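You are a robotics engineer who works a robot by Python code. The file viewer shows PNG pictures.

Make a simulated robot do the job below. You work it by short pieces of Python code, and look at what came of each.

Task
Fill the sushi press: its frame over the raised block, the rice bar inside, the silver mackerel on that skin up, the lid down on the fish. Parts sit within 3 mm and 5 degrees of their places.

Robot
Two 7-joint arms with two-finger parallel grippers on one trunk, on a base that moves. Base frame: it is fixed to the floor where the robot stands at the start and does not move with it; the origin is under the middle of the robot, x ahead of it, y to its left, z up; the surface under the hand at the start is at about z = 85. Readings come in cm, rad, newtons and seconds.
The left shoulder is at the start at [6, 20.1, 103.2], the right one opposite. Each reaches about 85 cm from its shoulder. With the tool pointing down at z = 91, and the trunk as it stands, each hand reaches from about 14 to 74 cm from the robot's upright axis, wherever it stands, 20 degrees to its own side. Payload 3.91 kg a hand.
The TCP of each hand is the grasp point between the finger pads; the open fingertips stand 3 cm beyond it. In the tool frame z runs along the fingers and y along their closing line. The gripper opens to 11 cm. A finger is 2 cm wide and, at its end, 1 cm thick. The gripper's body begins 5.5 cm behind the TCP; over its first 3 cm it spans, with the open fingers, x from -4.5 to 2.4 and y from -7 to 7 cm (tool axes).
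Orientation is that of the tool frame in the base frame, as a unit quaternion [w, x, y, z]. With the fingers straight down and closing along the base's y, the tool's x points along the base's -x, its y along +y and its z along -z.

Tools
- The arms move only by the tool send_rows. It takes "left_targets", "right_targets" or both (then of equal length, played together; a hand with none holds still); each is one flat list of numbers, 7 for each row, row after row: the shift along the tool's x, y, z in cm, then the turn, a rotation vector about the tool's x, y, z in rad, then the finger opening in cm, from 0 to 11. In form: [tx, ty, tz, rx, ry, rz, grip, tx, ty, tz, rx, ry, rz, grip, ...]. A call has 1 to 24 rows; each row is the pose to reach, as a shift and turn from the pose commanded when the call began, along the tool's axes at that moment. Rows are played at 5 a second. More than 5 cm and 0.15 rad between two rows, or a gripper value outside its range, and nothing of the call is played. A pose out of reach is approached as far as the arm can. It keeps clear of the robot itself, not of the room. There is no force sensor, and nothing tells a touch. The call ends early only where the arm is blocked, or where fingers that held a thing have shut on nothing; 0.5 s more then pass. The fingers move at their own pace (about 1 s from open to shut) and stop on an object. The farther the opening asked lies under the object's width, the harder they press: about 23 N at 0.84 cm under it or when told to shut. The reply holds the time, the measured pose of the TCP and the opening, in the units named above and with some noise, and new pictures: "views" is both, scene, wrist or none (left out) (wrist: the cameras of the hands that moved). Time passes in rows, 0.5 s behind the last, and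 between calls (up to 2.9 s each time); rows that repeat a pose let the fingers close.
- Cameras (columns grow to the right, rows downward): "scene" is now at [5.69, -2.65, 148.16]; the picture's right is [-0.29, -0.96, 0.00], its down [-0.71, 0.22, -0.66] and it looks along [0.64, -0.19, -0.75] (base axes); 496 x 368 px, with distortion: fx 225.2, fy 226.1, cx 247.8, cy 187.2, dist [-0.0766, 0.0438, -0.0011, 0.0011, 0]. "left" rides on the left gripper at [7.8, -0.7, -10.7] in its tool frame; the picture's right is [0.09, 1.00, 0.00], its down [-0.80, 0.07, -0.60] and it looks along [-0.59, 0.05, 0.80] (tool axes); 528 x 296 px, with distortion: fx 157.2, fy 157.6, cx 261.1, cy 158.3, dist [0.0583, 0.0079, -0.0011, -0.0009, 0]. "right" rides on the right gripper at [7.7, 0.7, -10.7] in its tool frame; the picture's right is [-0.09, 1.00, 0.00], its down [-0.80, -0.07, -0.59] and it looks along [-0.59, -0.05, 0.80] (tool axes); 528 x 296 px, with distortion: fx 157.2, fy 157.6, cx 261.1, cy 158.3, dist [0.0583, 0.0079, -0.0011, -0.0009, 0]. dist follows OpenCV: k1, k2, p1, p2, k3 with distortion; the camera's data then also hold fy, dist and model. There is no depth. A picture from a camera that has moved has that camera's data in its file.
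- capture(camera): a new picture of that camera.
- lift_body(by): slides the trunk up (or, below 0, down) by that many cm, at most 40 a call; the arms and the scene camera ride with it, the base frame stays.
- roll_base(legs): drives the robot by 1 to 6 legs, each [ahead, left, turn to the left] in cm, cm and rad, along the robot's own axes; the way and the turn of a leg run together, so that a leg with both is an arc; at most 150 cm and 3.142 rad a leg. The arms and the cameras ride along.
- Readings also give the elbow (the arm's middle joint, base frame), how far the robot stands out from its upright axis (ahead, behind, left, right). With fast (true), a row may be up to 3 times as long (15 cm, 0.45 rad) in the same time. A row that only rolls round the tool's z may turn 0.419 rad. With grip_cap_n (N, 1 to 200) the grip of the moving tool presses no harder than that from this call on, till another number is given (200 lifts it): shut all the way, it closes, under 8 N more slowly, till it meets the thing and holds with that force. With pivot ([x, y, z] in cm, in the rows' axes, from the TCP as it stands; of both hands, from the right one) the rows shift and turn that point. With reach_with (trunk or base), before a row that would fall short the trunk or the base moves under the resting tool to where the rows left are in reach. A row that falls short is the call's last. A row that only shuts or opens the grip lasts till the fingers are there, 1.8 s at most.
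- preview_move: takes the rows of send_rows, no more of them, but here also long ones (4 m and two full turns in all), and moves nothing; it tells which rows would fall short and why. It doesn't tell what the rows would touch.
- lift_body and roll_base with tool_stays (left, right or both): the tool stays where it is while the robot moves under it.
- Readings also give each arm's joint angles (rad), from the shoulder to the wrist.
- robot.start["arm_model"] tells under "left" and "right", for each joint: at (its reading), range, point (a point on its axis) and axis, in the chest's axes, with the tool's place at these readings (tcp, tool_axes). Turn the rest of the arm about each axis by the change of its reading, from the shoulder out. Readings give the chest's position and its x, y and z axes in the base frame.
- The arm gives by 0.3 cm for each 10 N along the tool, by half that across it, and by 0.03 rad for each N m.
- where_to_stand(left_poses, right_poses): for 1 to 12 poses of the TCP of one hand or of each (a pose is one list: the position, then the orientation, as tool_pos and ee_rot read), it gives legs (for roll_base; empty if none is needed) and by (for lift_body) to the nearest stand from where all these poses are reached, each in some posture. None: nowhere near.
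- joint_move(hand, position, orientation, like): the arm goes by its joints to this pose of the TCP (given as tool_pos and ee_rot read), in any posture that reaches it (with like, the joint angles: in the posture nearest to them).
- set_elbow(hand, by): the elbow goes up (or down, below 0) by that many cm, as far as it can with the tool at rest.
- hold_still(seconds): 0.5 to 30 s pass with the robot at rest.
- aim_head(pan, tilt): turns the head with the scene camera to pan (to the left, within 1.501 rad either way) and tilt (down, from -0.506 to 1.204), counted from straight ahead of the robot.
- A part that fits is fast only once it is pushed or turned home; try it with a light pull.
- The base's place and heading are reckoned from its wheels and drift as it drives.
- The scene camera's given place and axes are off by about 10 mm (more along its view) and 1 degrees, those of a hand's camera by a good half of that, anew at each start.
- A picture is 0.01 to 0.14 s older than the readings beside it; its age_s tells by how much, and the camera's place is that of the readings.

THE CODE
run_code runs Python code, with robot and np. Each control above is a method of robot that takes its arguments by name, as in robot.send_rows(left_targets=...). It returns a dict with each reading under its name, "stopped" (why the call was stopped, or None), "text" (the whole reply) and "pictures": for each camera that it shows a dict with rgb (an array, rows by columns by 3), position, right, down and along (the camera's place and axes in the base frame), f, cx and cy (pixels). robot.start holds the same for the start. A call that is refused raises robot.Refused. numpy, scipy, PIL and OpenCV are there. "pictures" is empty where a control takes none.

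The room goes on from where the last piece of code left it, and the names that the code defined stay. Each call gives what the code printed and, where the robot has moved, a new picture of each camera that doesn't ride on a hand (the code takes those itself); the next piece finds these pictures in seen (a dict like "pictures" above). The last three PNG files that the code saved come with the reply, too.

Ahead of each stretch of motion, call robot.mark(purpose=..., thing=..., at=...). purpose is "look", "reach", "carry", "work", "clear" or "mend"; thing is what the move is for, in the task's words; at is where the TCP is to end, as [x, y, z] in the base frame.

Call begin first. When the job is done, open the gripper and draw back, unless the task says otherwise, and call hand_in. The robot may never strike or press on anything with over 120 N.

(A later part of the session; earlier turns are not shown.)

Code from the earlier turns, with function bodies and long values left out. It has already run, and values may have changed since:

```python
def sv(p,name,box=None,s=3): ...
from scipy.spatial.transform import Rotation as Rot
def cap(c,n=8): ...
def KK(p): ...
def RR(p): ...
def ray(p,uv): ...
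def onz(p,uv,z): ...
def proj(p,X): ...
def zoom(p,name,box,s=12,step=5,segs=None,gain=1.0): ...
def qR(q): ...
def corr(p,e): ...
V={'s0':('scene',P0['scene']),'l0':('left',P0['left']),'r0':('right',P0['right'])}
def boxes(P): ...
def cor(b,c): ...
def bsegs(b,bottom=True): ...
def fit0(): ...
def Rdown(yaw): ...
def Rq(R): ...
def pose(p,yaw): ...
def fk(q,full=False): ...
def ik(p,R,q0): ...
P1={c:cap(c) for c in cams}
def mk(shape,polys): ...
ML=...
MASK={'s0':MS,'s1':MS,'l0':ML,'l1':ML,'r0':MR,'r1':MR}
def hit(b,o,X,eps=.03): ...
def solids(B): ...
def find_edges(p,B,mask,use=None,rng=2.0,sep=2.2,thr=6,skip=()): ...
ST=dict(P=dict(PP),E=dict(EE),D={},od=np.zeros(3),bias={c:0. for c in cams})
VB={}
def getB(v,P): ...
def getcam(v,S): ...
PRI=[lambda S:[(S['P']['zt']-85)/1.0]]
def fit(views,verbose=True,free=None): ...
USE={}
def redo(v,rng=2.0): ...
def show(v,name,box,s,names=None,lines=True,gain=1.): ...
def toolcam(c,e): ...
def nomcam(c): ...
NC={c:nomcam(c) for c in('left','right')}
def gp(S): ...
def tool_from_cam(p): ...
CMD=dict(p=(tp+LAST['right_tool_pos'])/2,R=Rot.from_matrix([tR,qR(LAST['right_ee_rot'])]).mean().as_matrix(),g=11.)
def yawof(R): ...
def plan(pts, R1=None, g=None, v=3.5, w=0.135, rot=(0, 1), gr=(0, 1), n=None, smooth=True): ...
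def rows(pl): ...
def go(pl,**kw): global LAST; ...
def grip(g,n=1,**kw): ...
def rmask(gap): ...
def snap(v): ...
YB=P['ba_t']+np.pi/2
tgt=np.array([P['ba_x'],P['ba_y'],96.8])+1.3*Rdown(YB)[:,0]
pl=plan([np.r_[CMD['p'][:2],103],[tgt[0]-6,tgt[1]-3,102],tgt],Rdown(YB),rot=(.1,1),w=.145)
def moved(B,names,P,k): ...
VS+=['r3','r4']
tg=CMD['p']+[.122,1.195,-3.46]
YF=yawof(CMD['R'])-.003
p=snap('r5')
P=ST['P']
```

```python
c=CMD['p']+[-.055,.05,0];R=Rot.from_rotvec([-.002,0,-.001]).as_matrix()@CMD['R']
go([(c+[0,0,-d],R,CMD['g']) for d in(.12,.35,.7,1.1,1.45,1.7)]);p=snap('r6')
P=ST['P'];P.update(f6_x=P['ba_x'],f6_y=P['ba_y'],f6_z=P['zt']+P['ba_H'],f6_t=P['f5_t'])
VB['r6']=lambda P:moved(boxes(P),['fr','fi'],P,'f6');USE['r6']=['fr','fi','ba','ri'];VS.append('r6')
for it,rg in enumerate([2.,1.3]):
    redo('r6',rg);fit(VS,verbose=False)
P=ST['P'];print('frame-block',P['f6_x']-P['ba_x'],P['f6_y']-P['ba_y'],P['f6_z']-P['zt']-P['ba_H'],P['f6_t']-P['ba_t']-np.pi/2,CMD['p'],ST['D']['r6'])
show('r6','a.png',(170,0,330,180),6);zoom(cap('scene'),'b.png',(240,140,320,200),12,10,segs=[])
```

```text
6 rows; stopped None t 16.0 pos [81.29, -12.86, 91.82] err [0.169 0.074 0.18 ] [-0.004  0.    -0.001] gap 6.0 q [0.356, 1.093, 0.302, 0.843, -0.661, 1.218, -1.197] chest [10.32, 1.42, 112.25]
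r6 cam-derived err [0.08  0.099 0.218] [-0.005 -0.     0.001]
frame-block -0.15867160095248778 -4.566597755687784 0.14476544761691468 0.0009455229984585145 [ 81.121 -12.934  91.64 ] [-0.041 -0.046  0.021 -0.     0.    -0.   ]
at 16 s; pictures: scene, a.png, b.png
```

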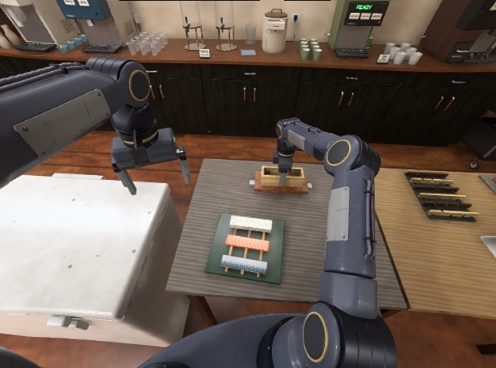

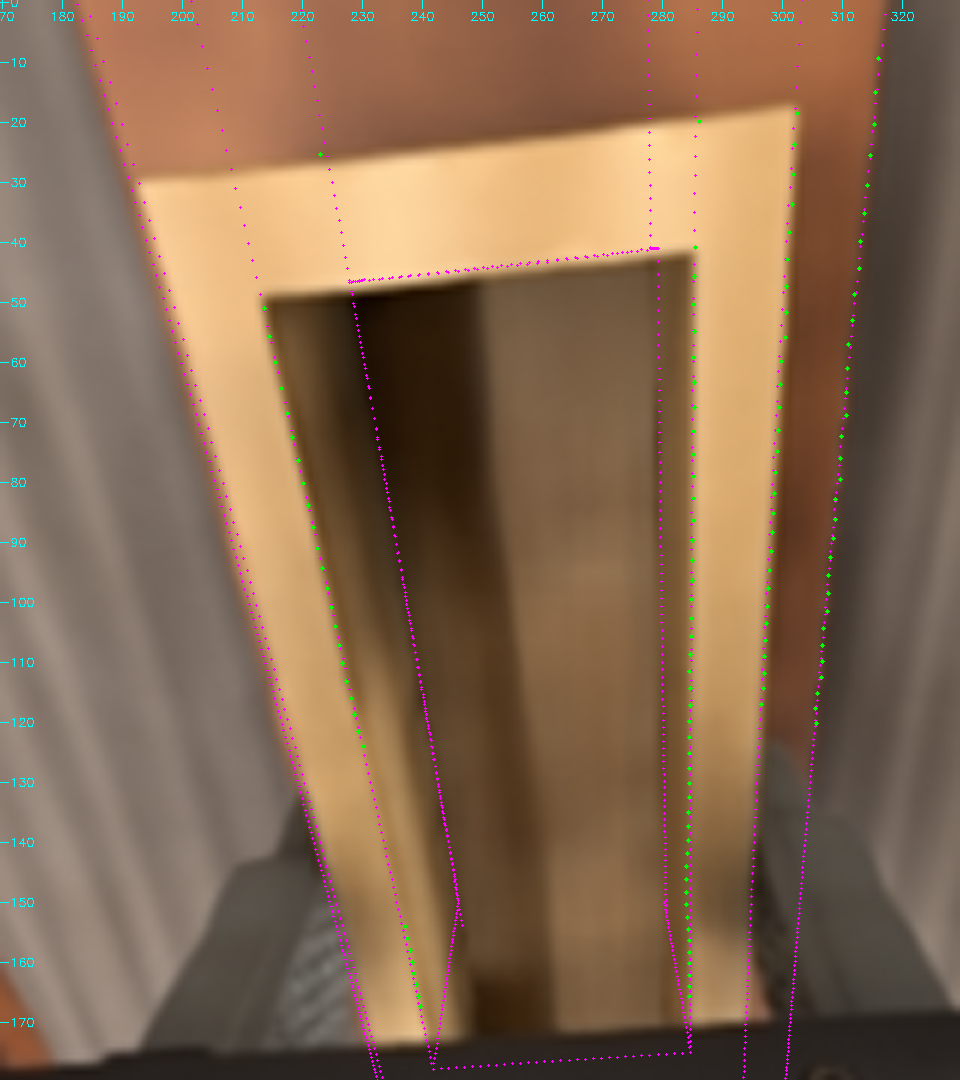

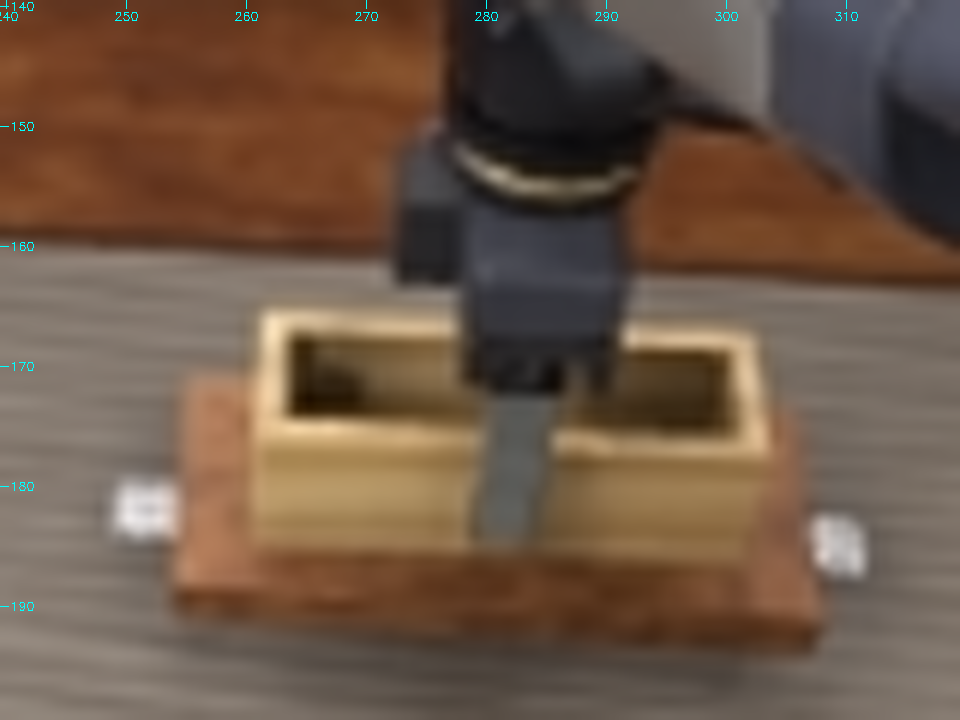

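```python
P=ST['P'];P.update(f6_x=P['ba_x']+.09,f6_y=P['ba_y']+.1)
for it,rg in enumerate([3.,1.3]):
    redo('r6',rg);fit(VS,verbose=False)
P=ST['P'];print('frame-block',P['f6_x']-P['ba_x'],P['f6_y']-P['ba_y'],P['f6_z']-P['zt']-P['ba_H'],P['f6_t']-P['ba_t']-np.pi/2,CMD['p'],ST['D']['r6'])
ztop=P['zt']+P['rk_H']+P['ri_H'];print(ztop,P['ri_x'],P['ri_y'],P['ri_t'])
assert abs(P['f6_y']-P['ba_y'])<.25 and abs(ztop-88.87)<.15
YR=P['ri_t']+np.pi/2;GR=np.array([P['ri_x'],P['ri_y'],ztop-.8+3])
robot.mark(purpose='clear',thing='frame',at=list(CMD['p']+[0,0,5]))
grip(7.8)
robot.mark(purpose='reach',thing='rice bar',at=list(GR))
c=CMD['p']
pl=plan([c+[0,0,6],c+[0,0,10],np.r_[GR[:2],101],np.r_[GR[:2],96],GR],Rdown(YR),5.4,rot=(.3,.8),gr=(.4,.7))
print([(q[0].round(1).tolist(),round(q[2],1)) for q in pl])
go(pl);p=snap('r7')
VB['r7']=lambda P:moved(boxes(P),['fr','fi'],P,'f6')
show('r7','a.png',(0,0,528,190),3);zoom(cap('scene'),'b.png',(200,140,330,250),8,10,segs=[])
```

```text
frame-block 0.09493097196816791 0.10441977302842176 0.2089067984204016 0.0008131456550175553 [ 81.121 -12.934  91.64 ] [-0.039 -0.046  0.016 -0.    -0.    -0.   ]
88.91542483929122 59.466754507729945 -0.36310777707479996 -0.13199970421337423
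1 rows; stopped None t 16.8 pos [81.3, -12.97, 91.65] err [ 0.179 -0.036  0.01 ] [-0.002  0.002 -0.001] gap 7.77 q [0.36, 1.094, 0.302, 0.841, -0.66, 1.216, -1.201] chest [10.33, 1.42, 112.25]
[([81.1, -12.9, 92.1], np.float64(7.8)), ([81.1, -12.9, 93.3], np.float64(7.8)), ([80.7, -12.7, 95.3], np.float64(7.8)), ([79.1, -11.7, 97.4], np.float64(7.8)), ([76.3, -10.1, 98.7], np.float64(7.8)), ([73.4, -8.4, 99.2], np.float64(7.6)), ([70.4, -6.7, 99.3], np.float64(7.0)), ([67.4, -5.0, 99.0], np.float64(6.4)), ([64.5, -3.3, 98.2], np.float64(5.9)), ([61.8, -1.7, 96.7], np.float64(5.4)), ([60.1, -0.7, 94.7], np.float64(5.4)), ([59.5, -0.4, 92.8], np.float64(5.4)), ([59.5, -0.4, 91.5], np.float64(5.4)), ([59.5, -0.4, 91.1], np.float64(5.4))]
14 rows; stopped None t 20.1 pos [59.57, -0.33, 91.07] err [ 0.103  0.033 -0.045] [-0.002 -0.001 -0.001] gap 5.36 q [0.098, 0.777, 0.23, 1.798, -0.78, 0.773, -0.438] chest [10.2, 1.51, 112.2]
r7 cam-derived err [ 0.021  0.033 -0.149] [-0.002 -0.001 -0.   ]
at 20 s; pictures: scene, a.png, b.png
```

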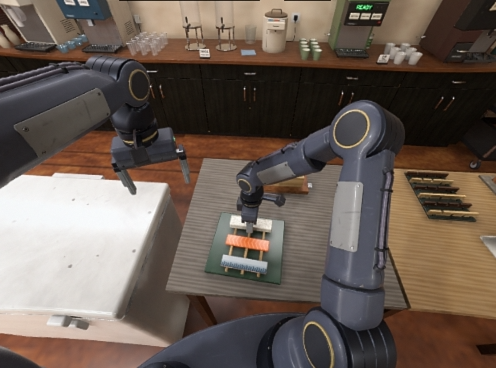

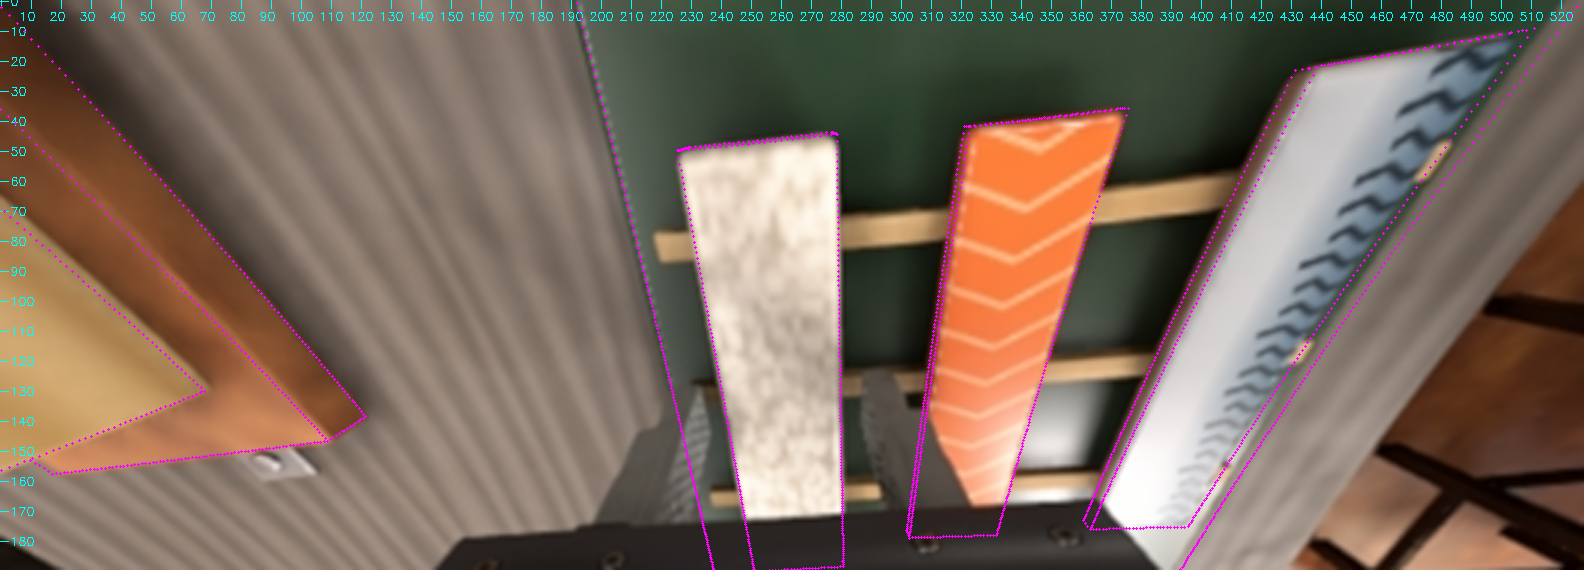

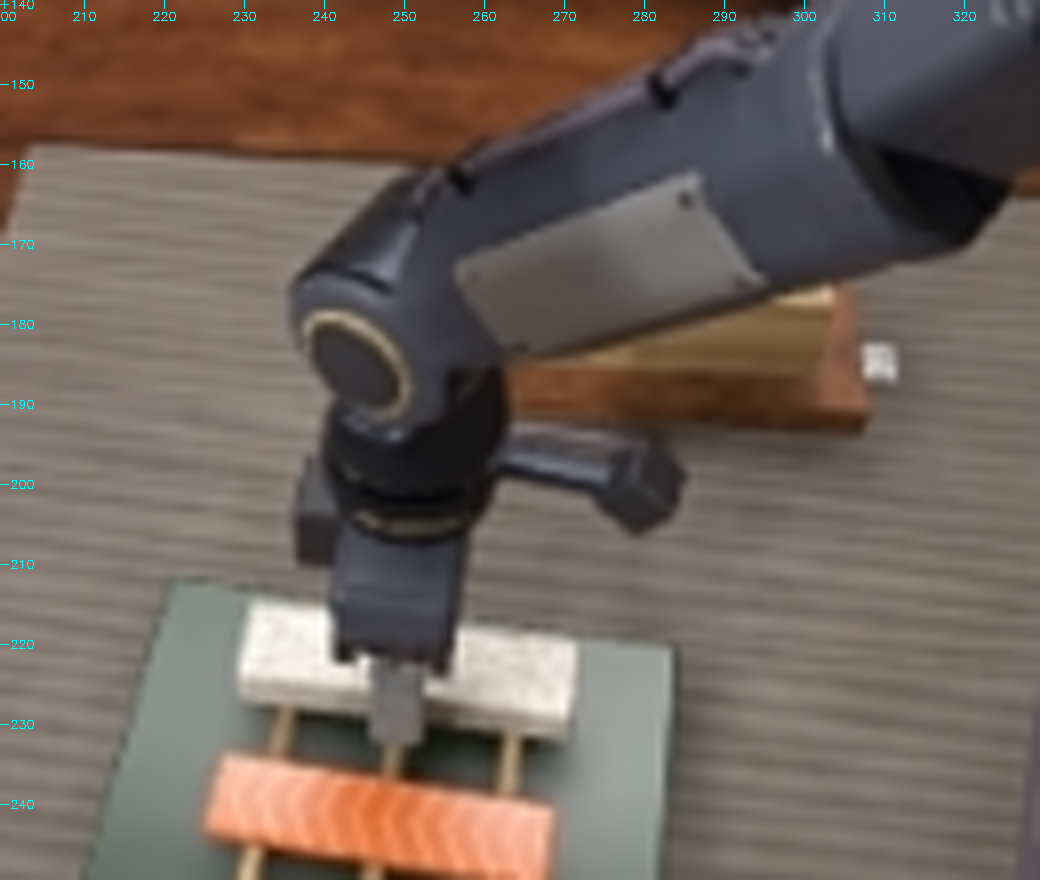

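```python
grip(2.8,grip_cap_n=5);p=snap('r8')
P=ST['P'];P.update(ff_x=P['f6_x'],ff_y=P['f6_y'],ff_t=P['f6_t'])
def Bf(P): return moved(boxes(P),['fr','fi'],{**P,'ff_z':P['zt']+P['ba_H']},'ff')
VB['r7']=Bf;VB['r8']=Bf;USE['r7']=['fr','ba','ri','ma','sa'];VS.append('r7')
PRI[2:]=[lambda S:[(S['P']['ff_x']-S['P']['ba_x'])/.15,(S['P']['ff_y']-S['P']['ba_y'])/.15,(S['P']['ff_t']-S['P']['ba_t']-np.pi/2)/.01]]
for it,rg in enumerate([2.5,1.3]):
    redo('r7',rg);fit(VS,verbose=it==1)
show('r8','a.png',(0,0,528,190),3);zoom(p,'b.png',(340,0,528,180),6,10,segs=[]);show('r7','c.png',(340,0,528,180),6)
```

```text
1 rows; stopped None t 21.8 pos [59.56, -0.36, 91.07] err [ 0.093  0.003 -0.045] [-0.002 -0.001 -0.001] gap 3.82 q [0.098, 0.775, 0.23, 1.798, -0.778, 0.773, -0.44] chest [10.2, 1.51, 112.19]
r8 cam-derived err [ 0.008  0.004 -0.158] [-0.002 -0.001 -0.   ]
n 4439 cost 660.8219721334029
zt=84.874±0.10; fr_x=56.847±0.04; fr_y=-20.054±0.04; fr_t=-0.268±0.00; fr_A=16.752±0.03; fr_B=5.981±0.01; fr_H=5.154±0.02; fr_w=0.871±0.00; lid_x=55.744±0.06; lid_y=-35.392±0.06; lid_t=0.127±0.00; lid_A=14.853±0.04; lid_B=4.069±0.02; lid_H=1.430±0.02; h_A=9.947±0.04; h_B=1.752±0.02; h_H=2.175±0.01; ba_x=81.163±0.05; ba_y=-12.909±0.05; ba_t=-0.055±0.00; ba_A=9.881±0.03; ba_B=21.838±0.05; ba_H=1.911±0.04; bl_A=4.057±0.02; bl_B=14.788±0.05; bl_H=1.238±0.03; tr_x=52.516±0.05; tr_y=0.744±0.05; tr_t=-0.148±0.00; tr_A=22.635±0.06; tr_B=23.613±0.08; tr_H=1.326±0.07; rk_H=2.059±0.03; ri_x=59.464±0.04; ri_y=-0.345±0.04; ri_t=-0.132±0.00; ri_A=3.776±0.01; ri_B=14.529±0.03; ri_H=1.992±0.01; sa_x=52.556±0.04; sa_y=0.766±0.04; sa_t=-0.166±0.00; sa_A=3.728±0.04; sa_B=14.334±0.05; sa_H=0.481±0.04; ma_x=45.122±0.05; ma_y=1.759±0.05; ma_t=-0.166±0.00; ma_A=3.732±0.02; ma_B=14.312±0.04; ma_H=0.570±0.02; sc_x=2.415±0.09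; sc_z=-6.455±0.11; sc_y1=2.467±0.05; sc_y2=4.487±0.08; tp_y=5.550±0.03; tp_z=2.999±0.05; f4_x=81.041±0.05; f4_y=-14.112±0.05; f4_z=91.891±0.11; f4_t=1.518±0.00; f3_x=56.857±0.05; f3_y=-19.994±0.04; f3_t=-0.265±0.00; f5_x=81.225±0.05; f5_y=-13.001±0.06; f5_z=88.446±0.11; f5_t=1.516±0.00; f6_x=81.258±0.05; f6_y=-12.819±0.06; f6_z=87.002±0.11; f6_t=1.516±0.00; ff_x=81.152±0.15; ff_y=-12.845±0.07; ff_t=1.515±0.01
{'scene': [0.413, 0.526, 1.467, -0.006, 0.002, -0.004], 'left': [0.146, -0.077, 1.261, -0.003, 0.007, 0.008], 'right': [0.06, 0.663, -0.824, 0.004, -0.0, -0.004]} sdR [0.021 0.039 0.089 0.001 0.001 0.001] [ 0.131  0.028 -0.   ] {'scene': np.float64(0.09), 'left': np.float64(0.06), 'right': np.float64(0.49)}
{'s0': [-0.2, 0.1, -0.4, -0.4, 0.1, -0.4], 'l0': [-0.7, -0.3, 0.6, -0.5, 1.0, 0.5], 'r0': [0.4, 0.1, -0.0, -0.2, 0.2, 0.5], 's1': [0.3, -0.0, 0.5, 0.2, -0.0, 0.3], 'l1': [0.1, -0.1, -1.0, 0.5, -0.5, 0.6], 'r1': [0.5, 0.8, -0.1, 0.0, -0.3, -0.2], 'r2': [-0.2, 0.1, -0.1, -0.1, 0.9, 0.2], 'r3': [0.2, -0.9, 0.5, 1.0, -0.1, -0.2], 'r4': [0.3, 0.4, 0.2, -0.3, -0.1, -0.1], 'r5': [-0.1, 0.3, 0.1, 0.2, -0.5, 0.1], 'r6': [-0.6, -0.5, 0.3, -0.2, -0.2, -0.1], 'r7': [0.0, -0.3, -1.0, -0.2, 0.5, 0.1]}
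at 22 s; pictures: scene, a.png, b.png, c.png
```

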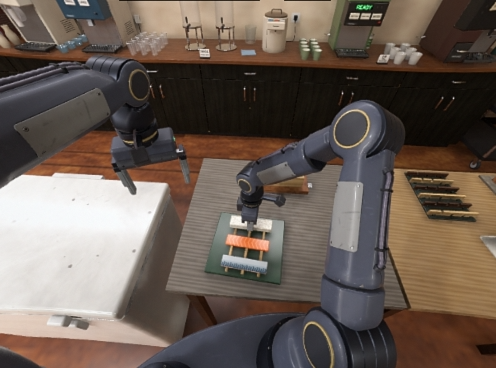

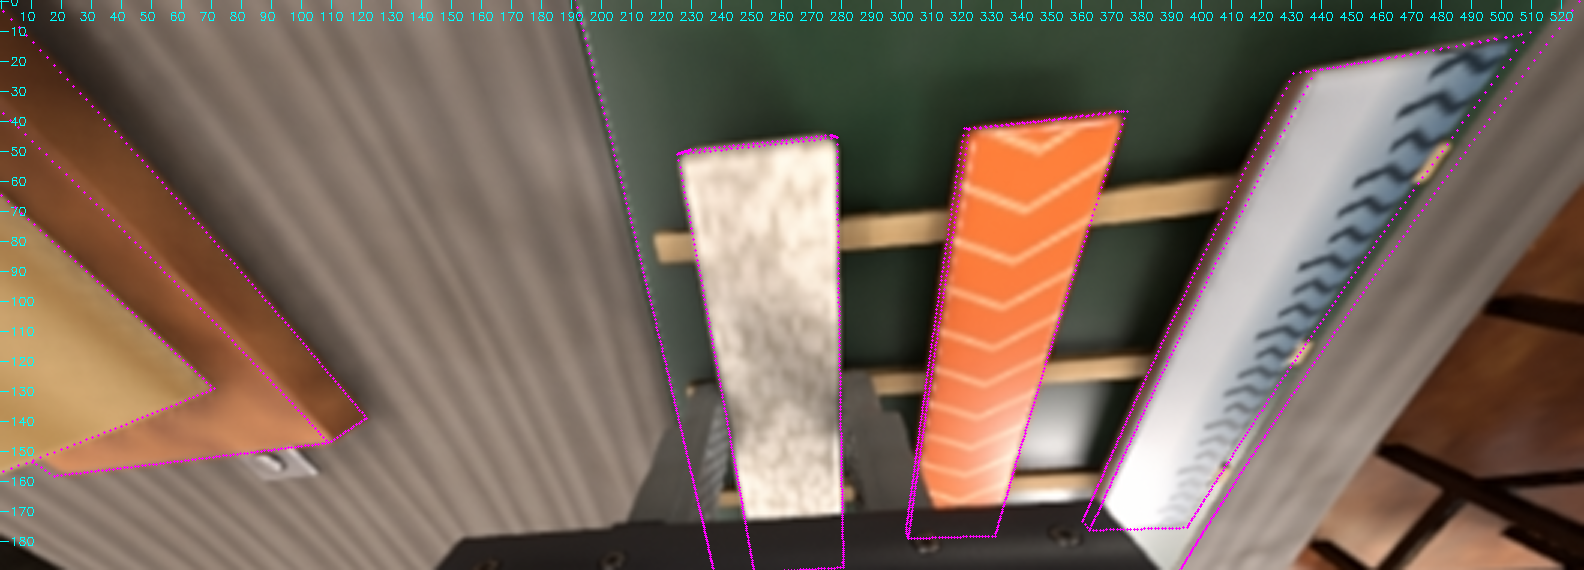

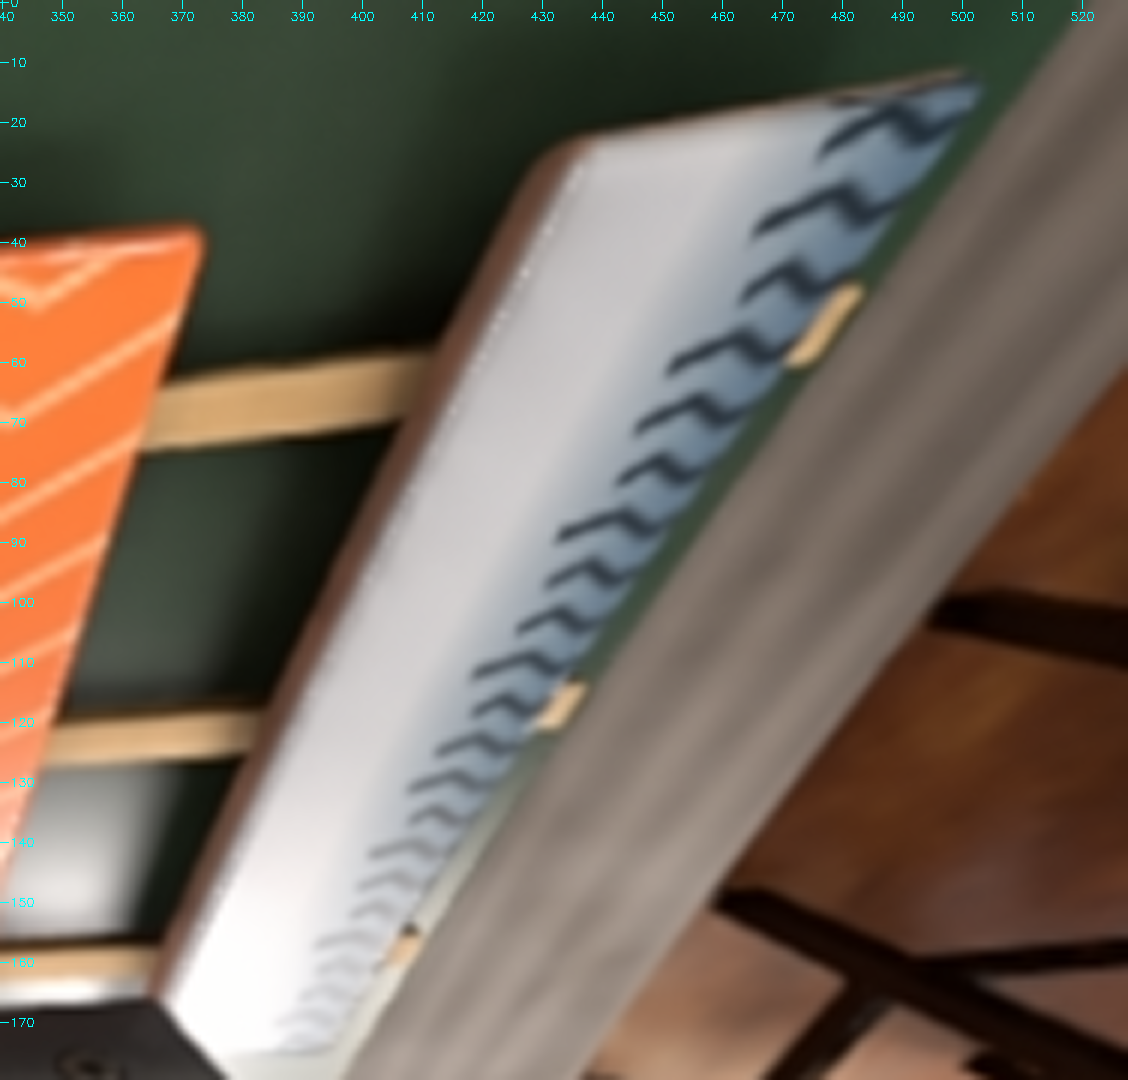

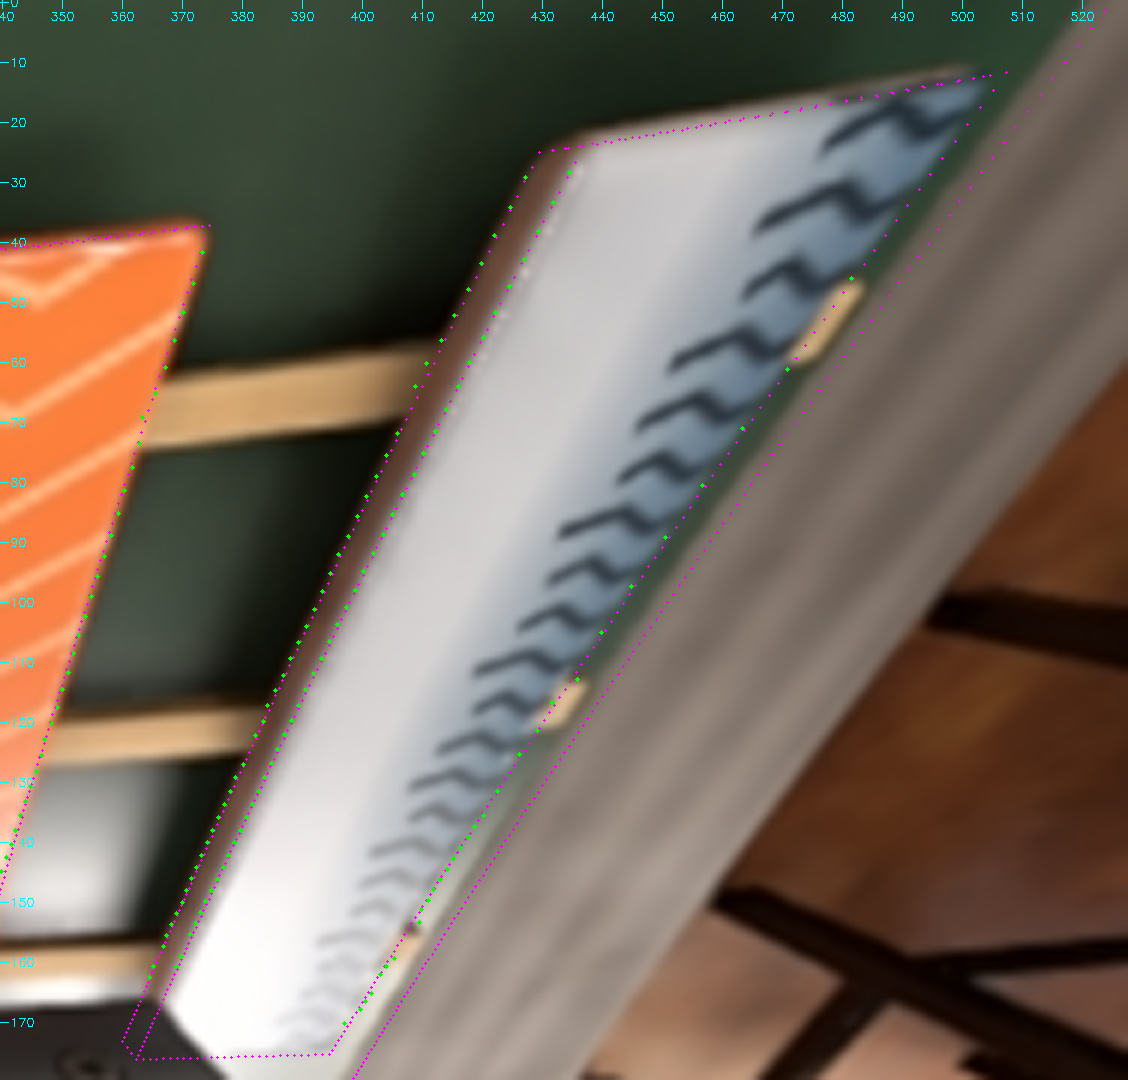

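```python
P=ST['P'];YF=P['ba_t']+np.pi/2
tg=np.array([P['ba_x']-.03,P['ba_y']+.06,96.9]);c=CMD['p']
pl=plan([c+[0,0,6],c+[3,-2,9],tg+[-3,2,4],tg+[0,0,3],tg],Rdown(YF),v=3.0,rot=(.2,.8))
print([(q[0].round(1).tolist()) for q in pl])
robot.mark(purpose='carry',thing='rice bar',at=[tg[0],tg[1],95.2])
go(pl);p=snap('r9')
P.update(r9_x=tg[0]+.05,r9_y=tg[1],r9_z=tg[2]-4.15,r9_t=P['ba_t'])
VB['r9']=lambda P:moved(Bf(P),['ri'],P,'r9');USE['r9']=['fr','fi','ba','ri','ma']
show('r9','a.png',(170,0,330,180),6);zoom(p,'b.png',(170,0,330,180),6,10,segs=[]);zoom(cap('left'),'c.png',(20,80,180,170),8,10,segs=[])
```

```text
[[59.5, -0.4, 91.4], [59.5, -0.4, 92.4], [59.9, -0.6, 94.0], [61.0, -1.3, 95.8], [63.0, -2.5, 97.3], [65.4, -3.8, 98.4], [67.8, -5.2, 99.0], [70.3, -6.6, 99.5], [72.8, -8.0, 99.7], [75.4, -9.5, 99.8], [77.8, -10.9, 99.5], [79.7, -12.0, 99.0], [80.8, -12.7, 98.1], [81.1, -12.8, 97.2], [81.1, -12.8, 96.9]]
15 rows; stopped None t 25.0 pos [81.21, -12.93, 96.84] err [ 0.077 -0.081 -0.06 ] [-0.004  0.002 -0.007] gap 3.82 q [0.335, 1.016, 0.321, 0.834, -0.648, 1.307, -1.199] chest [10.33, 1.52, 112.25]
r9 cam-derived err [ 0.056 -0.052 -0.028] [-0.005 -0.    -0.006]
at 25 s; pictures: scene, a.png, b.png, c.png
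```

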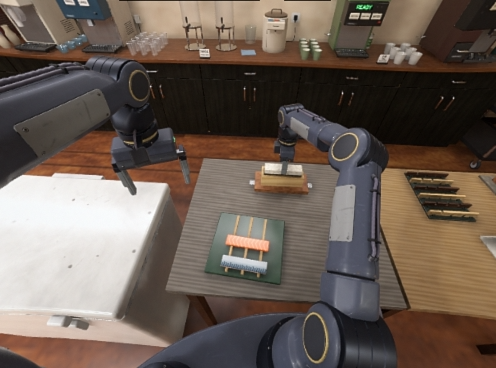

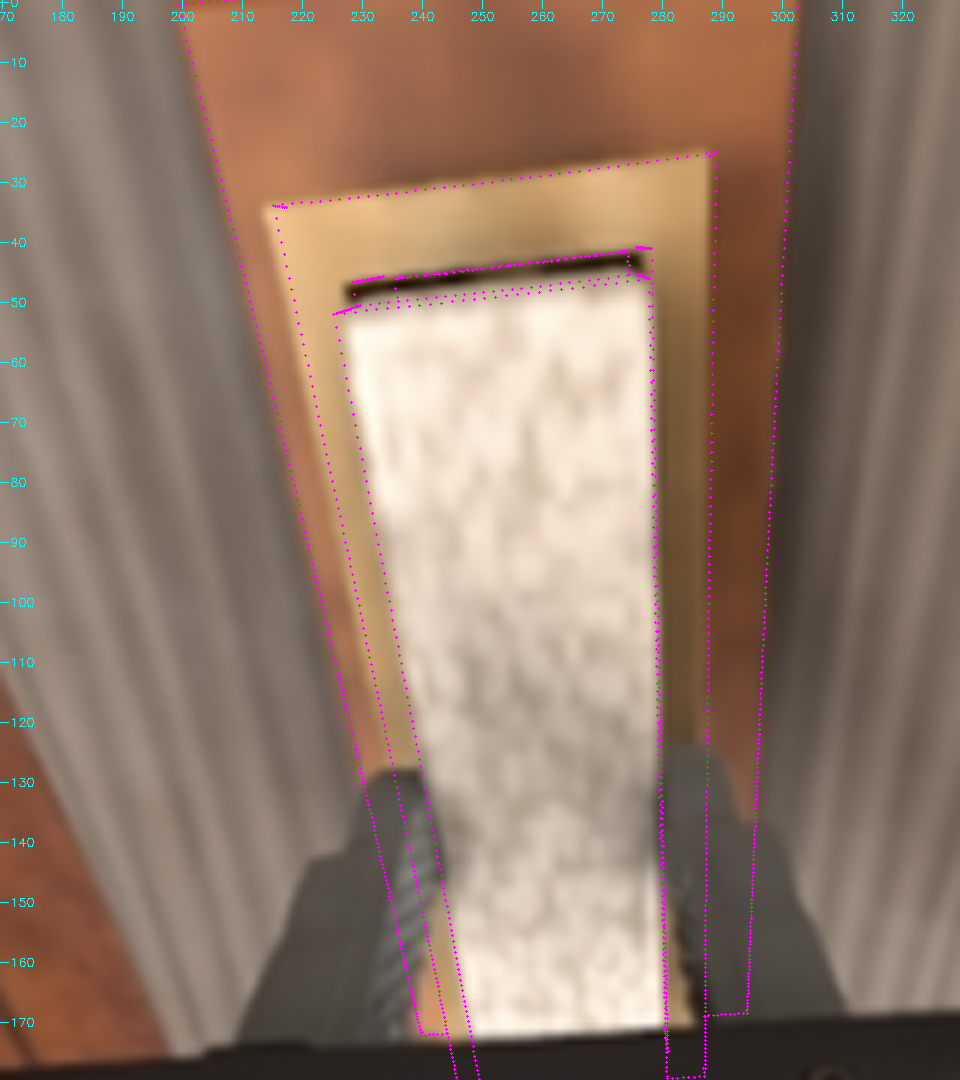

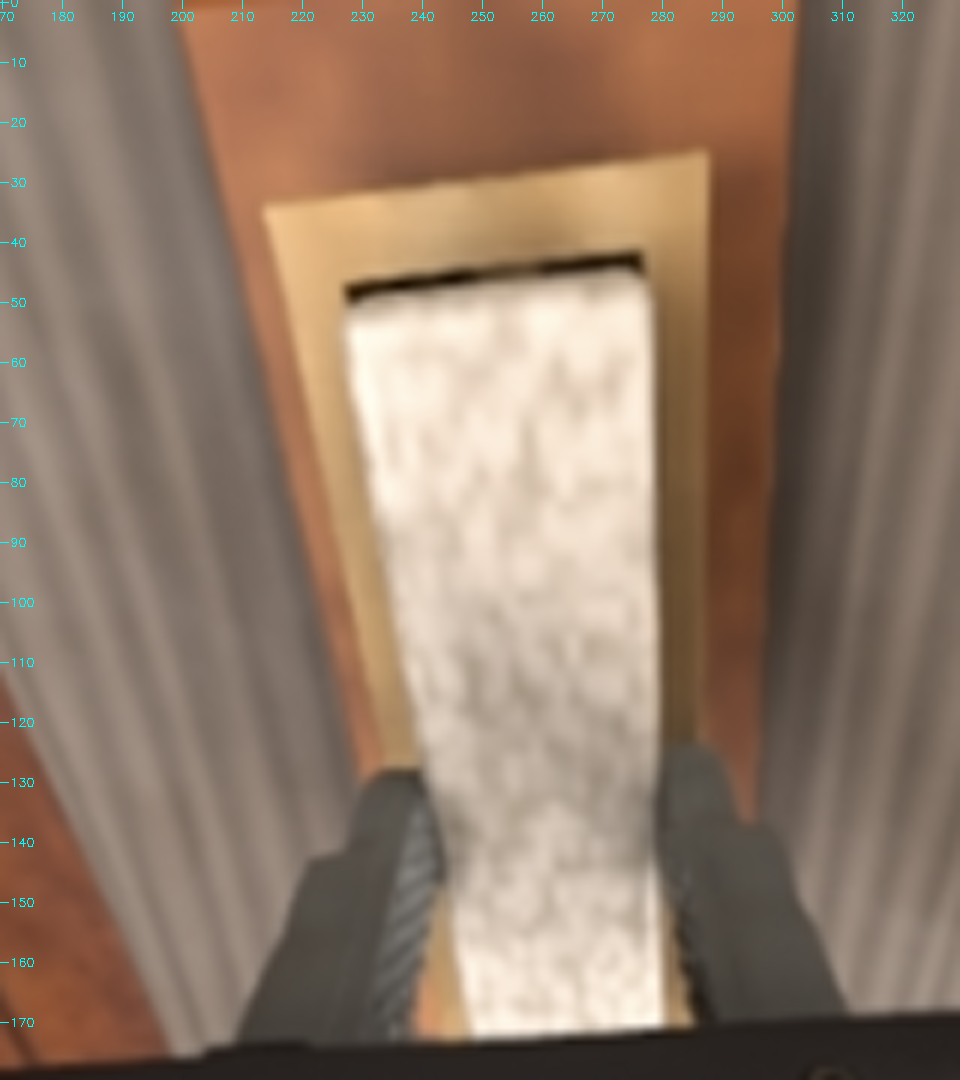

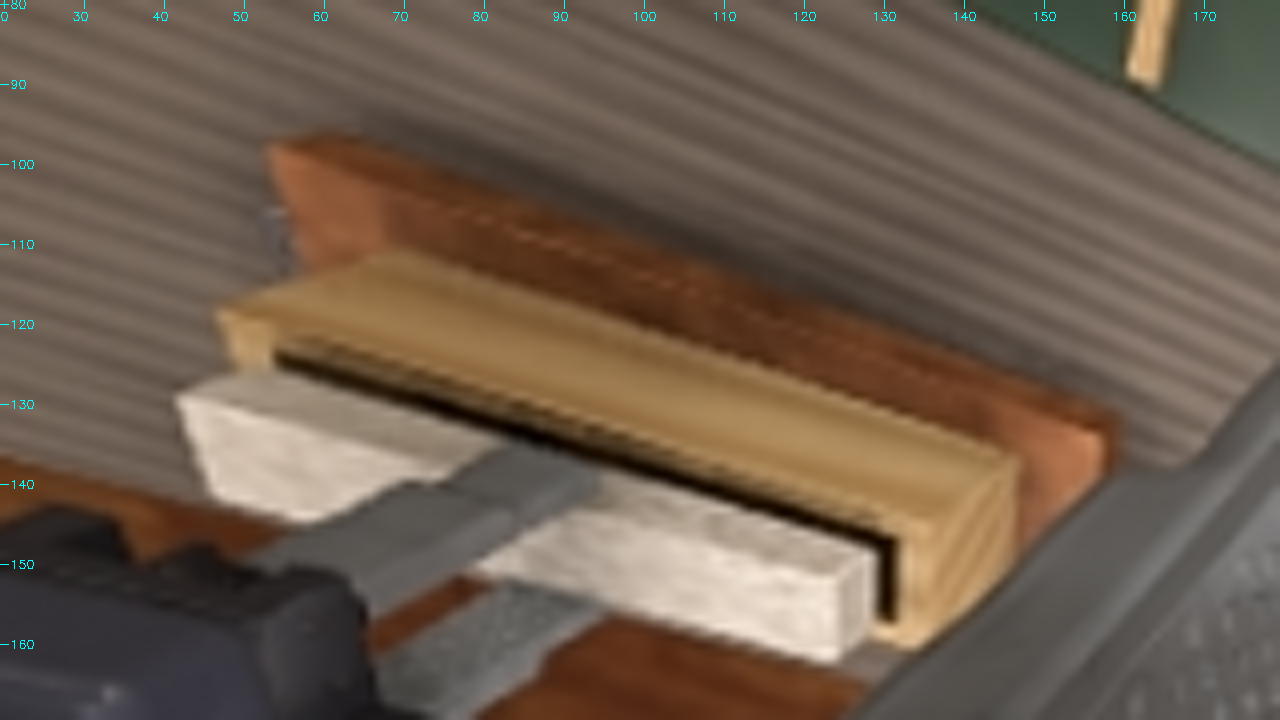

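```python
def transfer(v0,v1,X,t):
    a,b=getcam(v0,ST),getcam(v1,ST);R=RR(b)@RR(a).T
    return R@(np.array(X)-a['position'])+b['position'],t+Rot.from_matrix(R).as_rotvec()[2],Rot.from_matrix(R).as_euler('zxy')[1:]
USE['r9']=['fr','fi','ba','ma'];VS.append('r9')
for it,rg in enumerate([2.2,1.3]):
    redo('r9',rg);fit(VS,verbose=False)
P=ST['P'];X,t,tl=transfer('r7','r9',[P['ri_x'],P['ri_y'],P['zt']+P['rk_H']],P['ri_t'])
rim=P['zt']+P['ba_H']+P['fr_H']
print('frame',P['ff_x'],P['ff_y'],P['ff_t'],'vs block',P['ff_x']-P['ba_x'],P['ff_y']-P['ba_y'],P['ff_t']-P['ba_t']-np.pi/2,'rim',rim,P['ba_H'],ST['D']['r9'])
print('rice-frame',X-[P['ff_x'],P['ff_y'],rim],t+np.pi/2-P['ff_t'],tl)
def tcp_of(v):
    q=getcam(v,ST);n=corr(NC['right'],ST['E']['right']);Rt=RR(q)@RR(n).T;return q['position']-Rt@n['position'],Rt
print(tcp_of('r9')[0],CMD['p'])
P.update(r9_x=X[0],r9_y=X[1],r9_z=X[2],r9_t=t)
show('r9','a.png',(170,0,330,180),6)
V['l9']=('left',cap('left'));VB['l9']=VB['r9'];MASK['l9']=ML;print(V['l9'][1]['position']-P1['left']['position'])
show('l9','b.png',(20,80,180,170),8)
```

```text
frame 81.2417682500239 -12.83960444898951 1.5164466588494971 vs block 0.08175943983059142 0.07070260396189809 0.001086635261634994 rim 91.95156410621647 1.9293121950719867 [ 0.005  0.002  0.024 -0.     0.     0.   ]
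rice-frame [-0.058 -0.011  0.811] -0.007916739852457777 [-0.003  0.001]
[ 81.185 -12.882  96.855] [ 81.133 -12.849  96.9  ]
[-0.11 -0.14  0.06]
at 25 s; pictures: a.png, b.png
```

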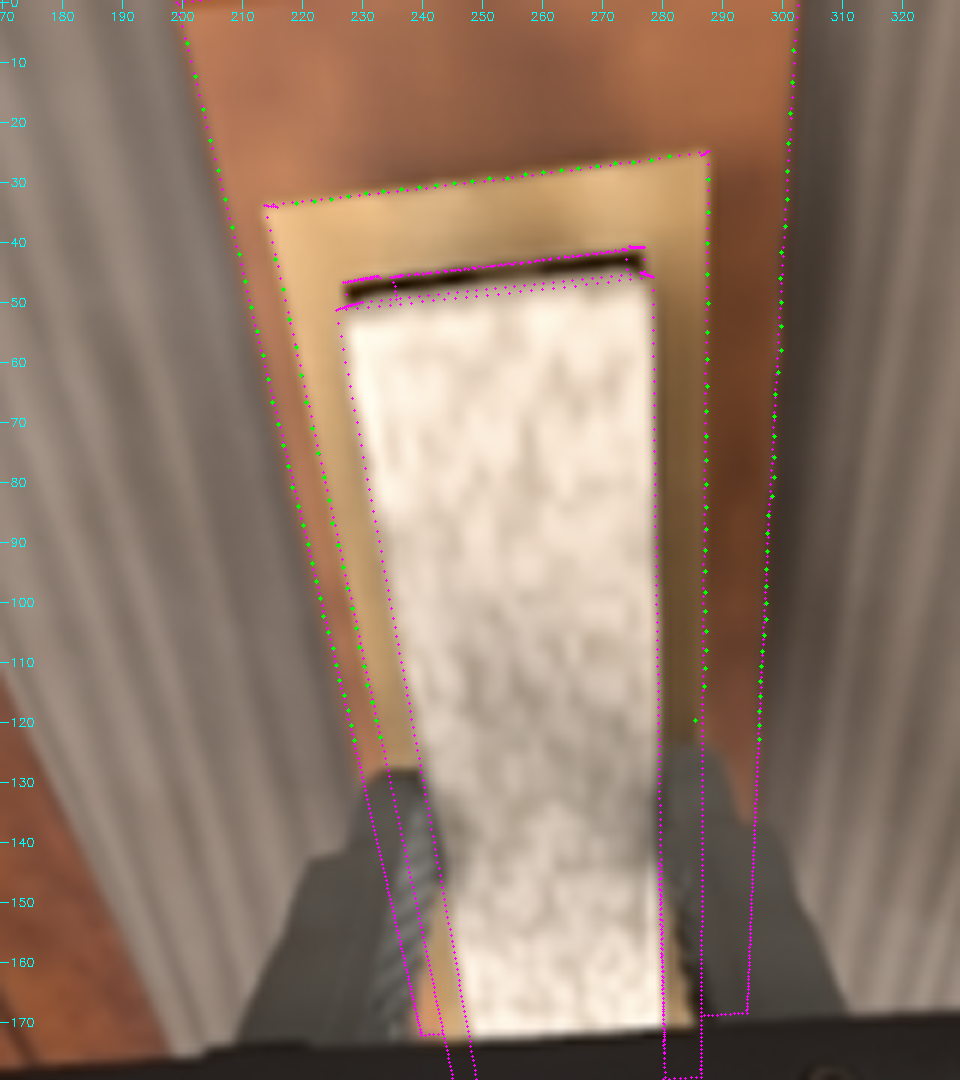

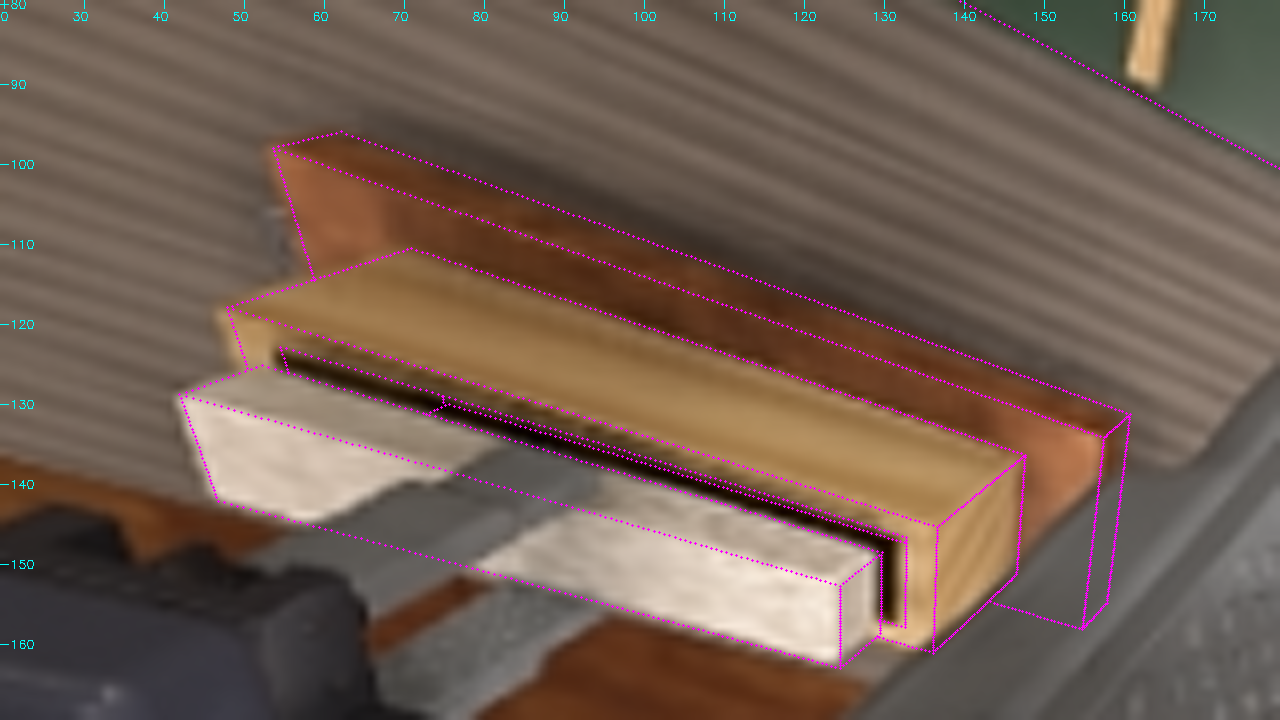

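```python
c=CMD['p']+[.03,0,0];R=Rot.from_rotvec([.002,0,.006]).as_matrix()@CMD['R']
go([(c+[0,0,-d],R,CMD['g']) for d in(.2,.6,1.05,1.42,1.62)]);p=snap('r10')
def heldfit(v,vg,n,X0,t0,base,use):
    P=ST['P'];X,t,tl=transfer(vg,v,X0,t0);P.update({v+'_x':X[0],v+'_y':X[1],v+'_z':X[2],v+'_t':t})
    VB[v]=lambda P:moved(base(P),n,P,v);USE[v]=use;VS.append(v)
    for rg in[2.2,1.3]:
        redo(v,rg);fit(VS,verbose=False,free=[k for k in ST['P'] if not(k[0]=='r' and k[1].isdigit())])
    P=ST['P'];X,t,tl=transfer(vg,v,X0,t0);P.update({v+'_x':X[0],v+'_y':X[1],v+'_z':X[2],v+'_t':t})
    rim=P['zt']+P['ba_H']+P['fr_H']
    print('frame',P['ff_x'],P['ff_y'],P['ff_t'],rim,'held-frame',X-[P['ff_x'],P['ff_y'],rim],(t-P['ff_t']+np.pi/4)%(np.pi/2)-np.pi/4,tl,'tcp',tcp_of(v)[0],'cmd',CMD['p'])
P=ST['P'];heldfit('r10','r7',['ri'],[P['ri_x'],P['ri_y'],P['zt']+P['rk_H']],P['ri_t'],Bf,['fr','fi','ba'])
show('r10','a.png',(170,0,330,180),6);zoom(cap('left'),'c.png',(20,80,180,170),8,10,segs=[])
```

```text
5 rows; stopped None t 26.3 pos [81.31, -12.73, 95.32] err [0.147 0.119 0.04 ] [-0.008  0.    -0.004] gap 3.82 q [0.342, 1.038, 0.316, 0.84, -0.651, 1.279, -1.204] chest [10.33, 1.52, 112.25]
r10 cam-derived err [0.05  0.051 0.108] [-0.008 -0.    -0.003]
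frame 81.23799707002053 -12.83727839874785 1.517236415156273 91.96765888153634 held-frame [-0.043  0.053 -0.755] 0.0001690890245533705 [-0.004  0.001] tcp [ 81.201 -12.81   95.316] cmd [ 81.163 -12.849  95.28 ]
at 26 s; pictures: scene, a.png, c.png
```

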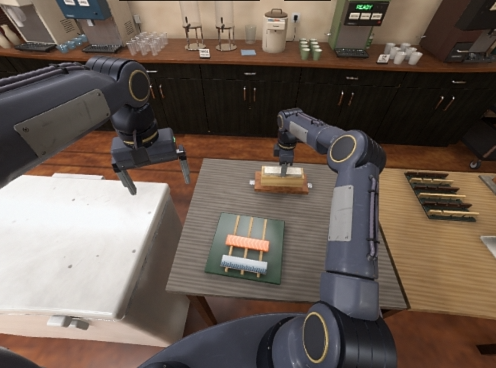

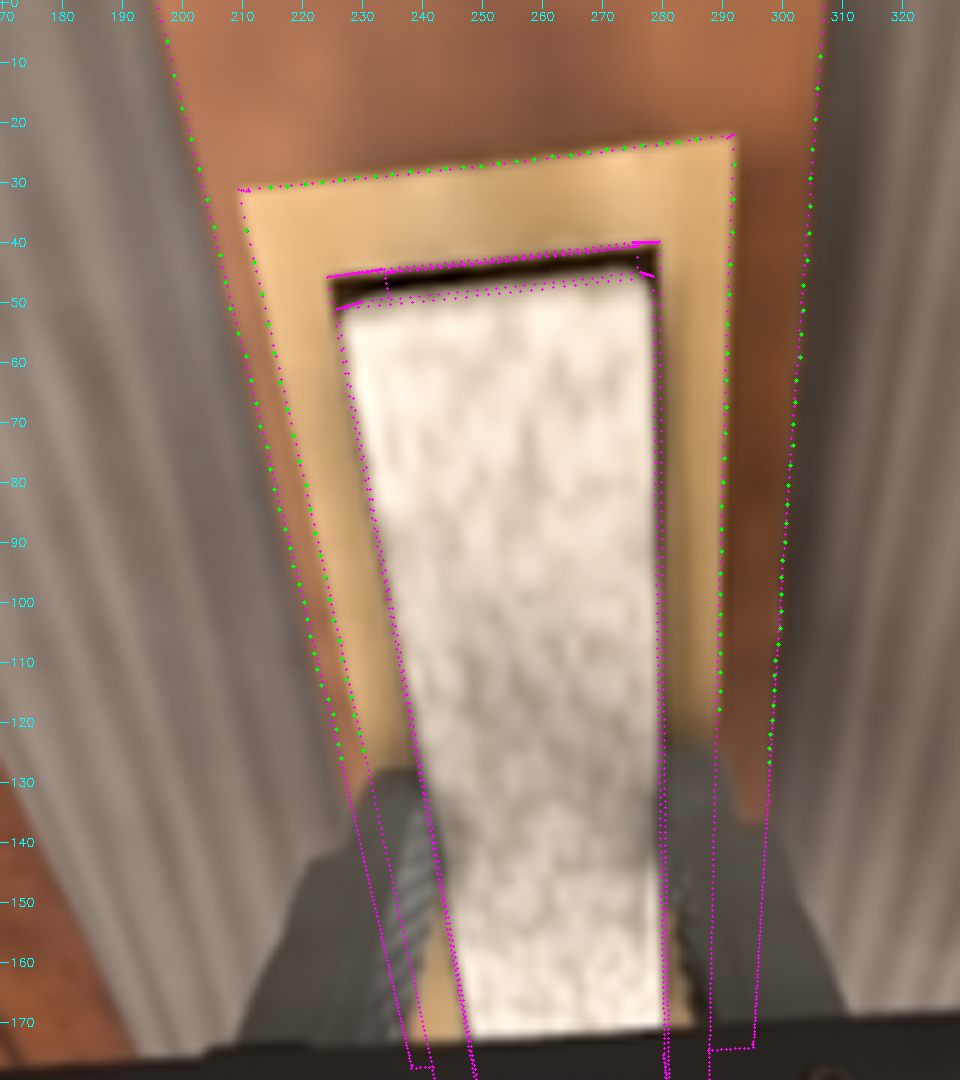

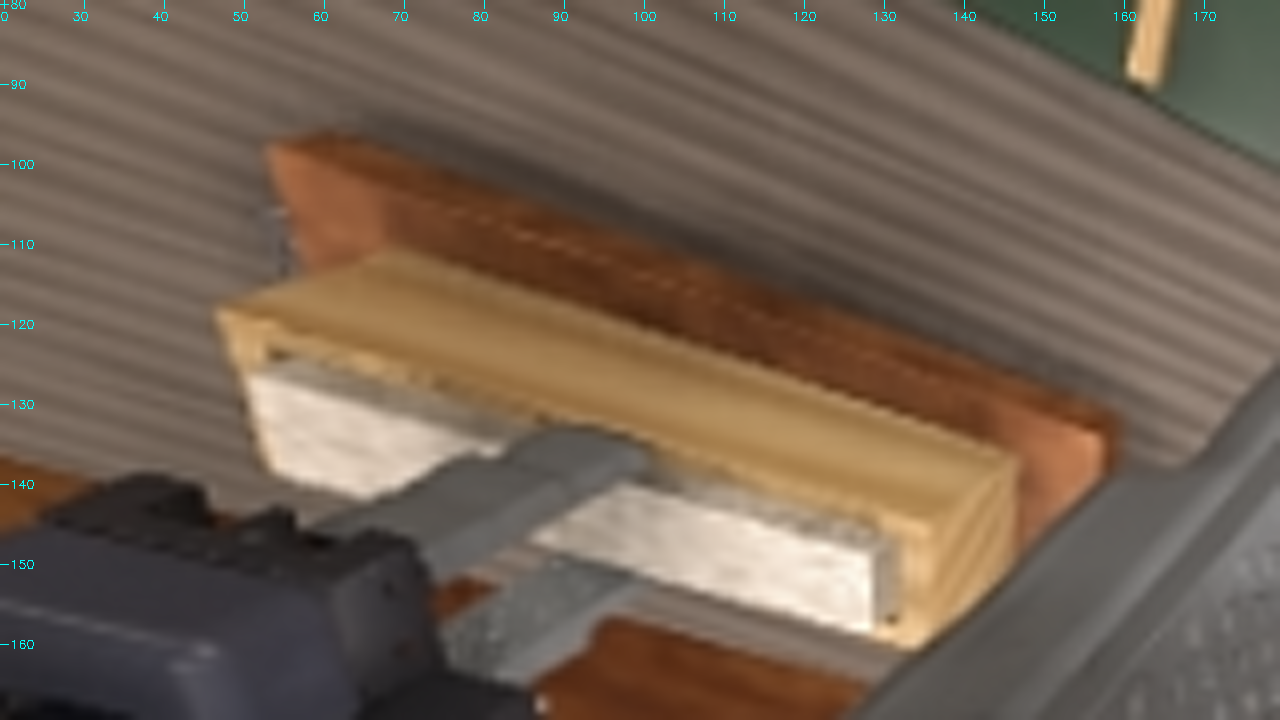

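```python
robot.mark(purpose='clear',thing='rice bar',at=list(CMD['p']+[0,0,2]))
grip(5.2);p=snap('r11')
P=ST['P'];P.update(rf_x=P['ff_x'],rf_y=P['ff_y'],rf_z=P['zt']+P['ba_H']+P['bl_H'],rf_t=P['ba_t'])
def Br(P): return moved(Bf(P),['ri'],P,'rf')
VB['r11']=Br
show('r11','a.png',(170,0,330,180),6);zoom(p,'b.png',(170,0,330,180),6,10,segs=[]);zoom(cap('left'),'c.png',(20,80,180,170),8,10,segs=[])
```

```text
1 rows; stopped None t 27.1 pos [81.27, -12.76, 95.34] err [0.107 0.089 0.06 ] [ 0.004  0.003 -0.004] gap 5.24 q [0.347, 1.037, 0.319, 0.841, -0.646, 1.278, -1.21] chest [10.32, 1.52, 112.25]
r11 cam-derived err [-0.017 -0.009  0.047] [ 0.003  0.    -0.005]
at 27 s; pictures: scene, a.png, b.png, c.png
```

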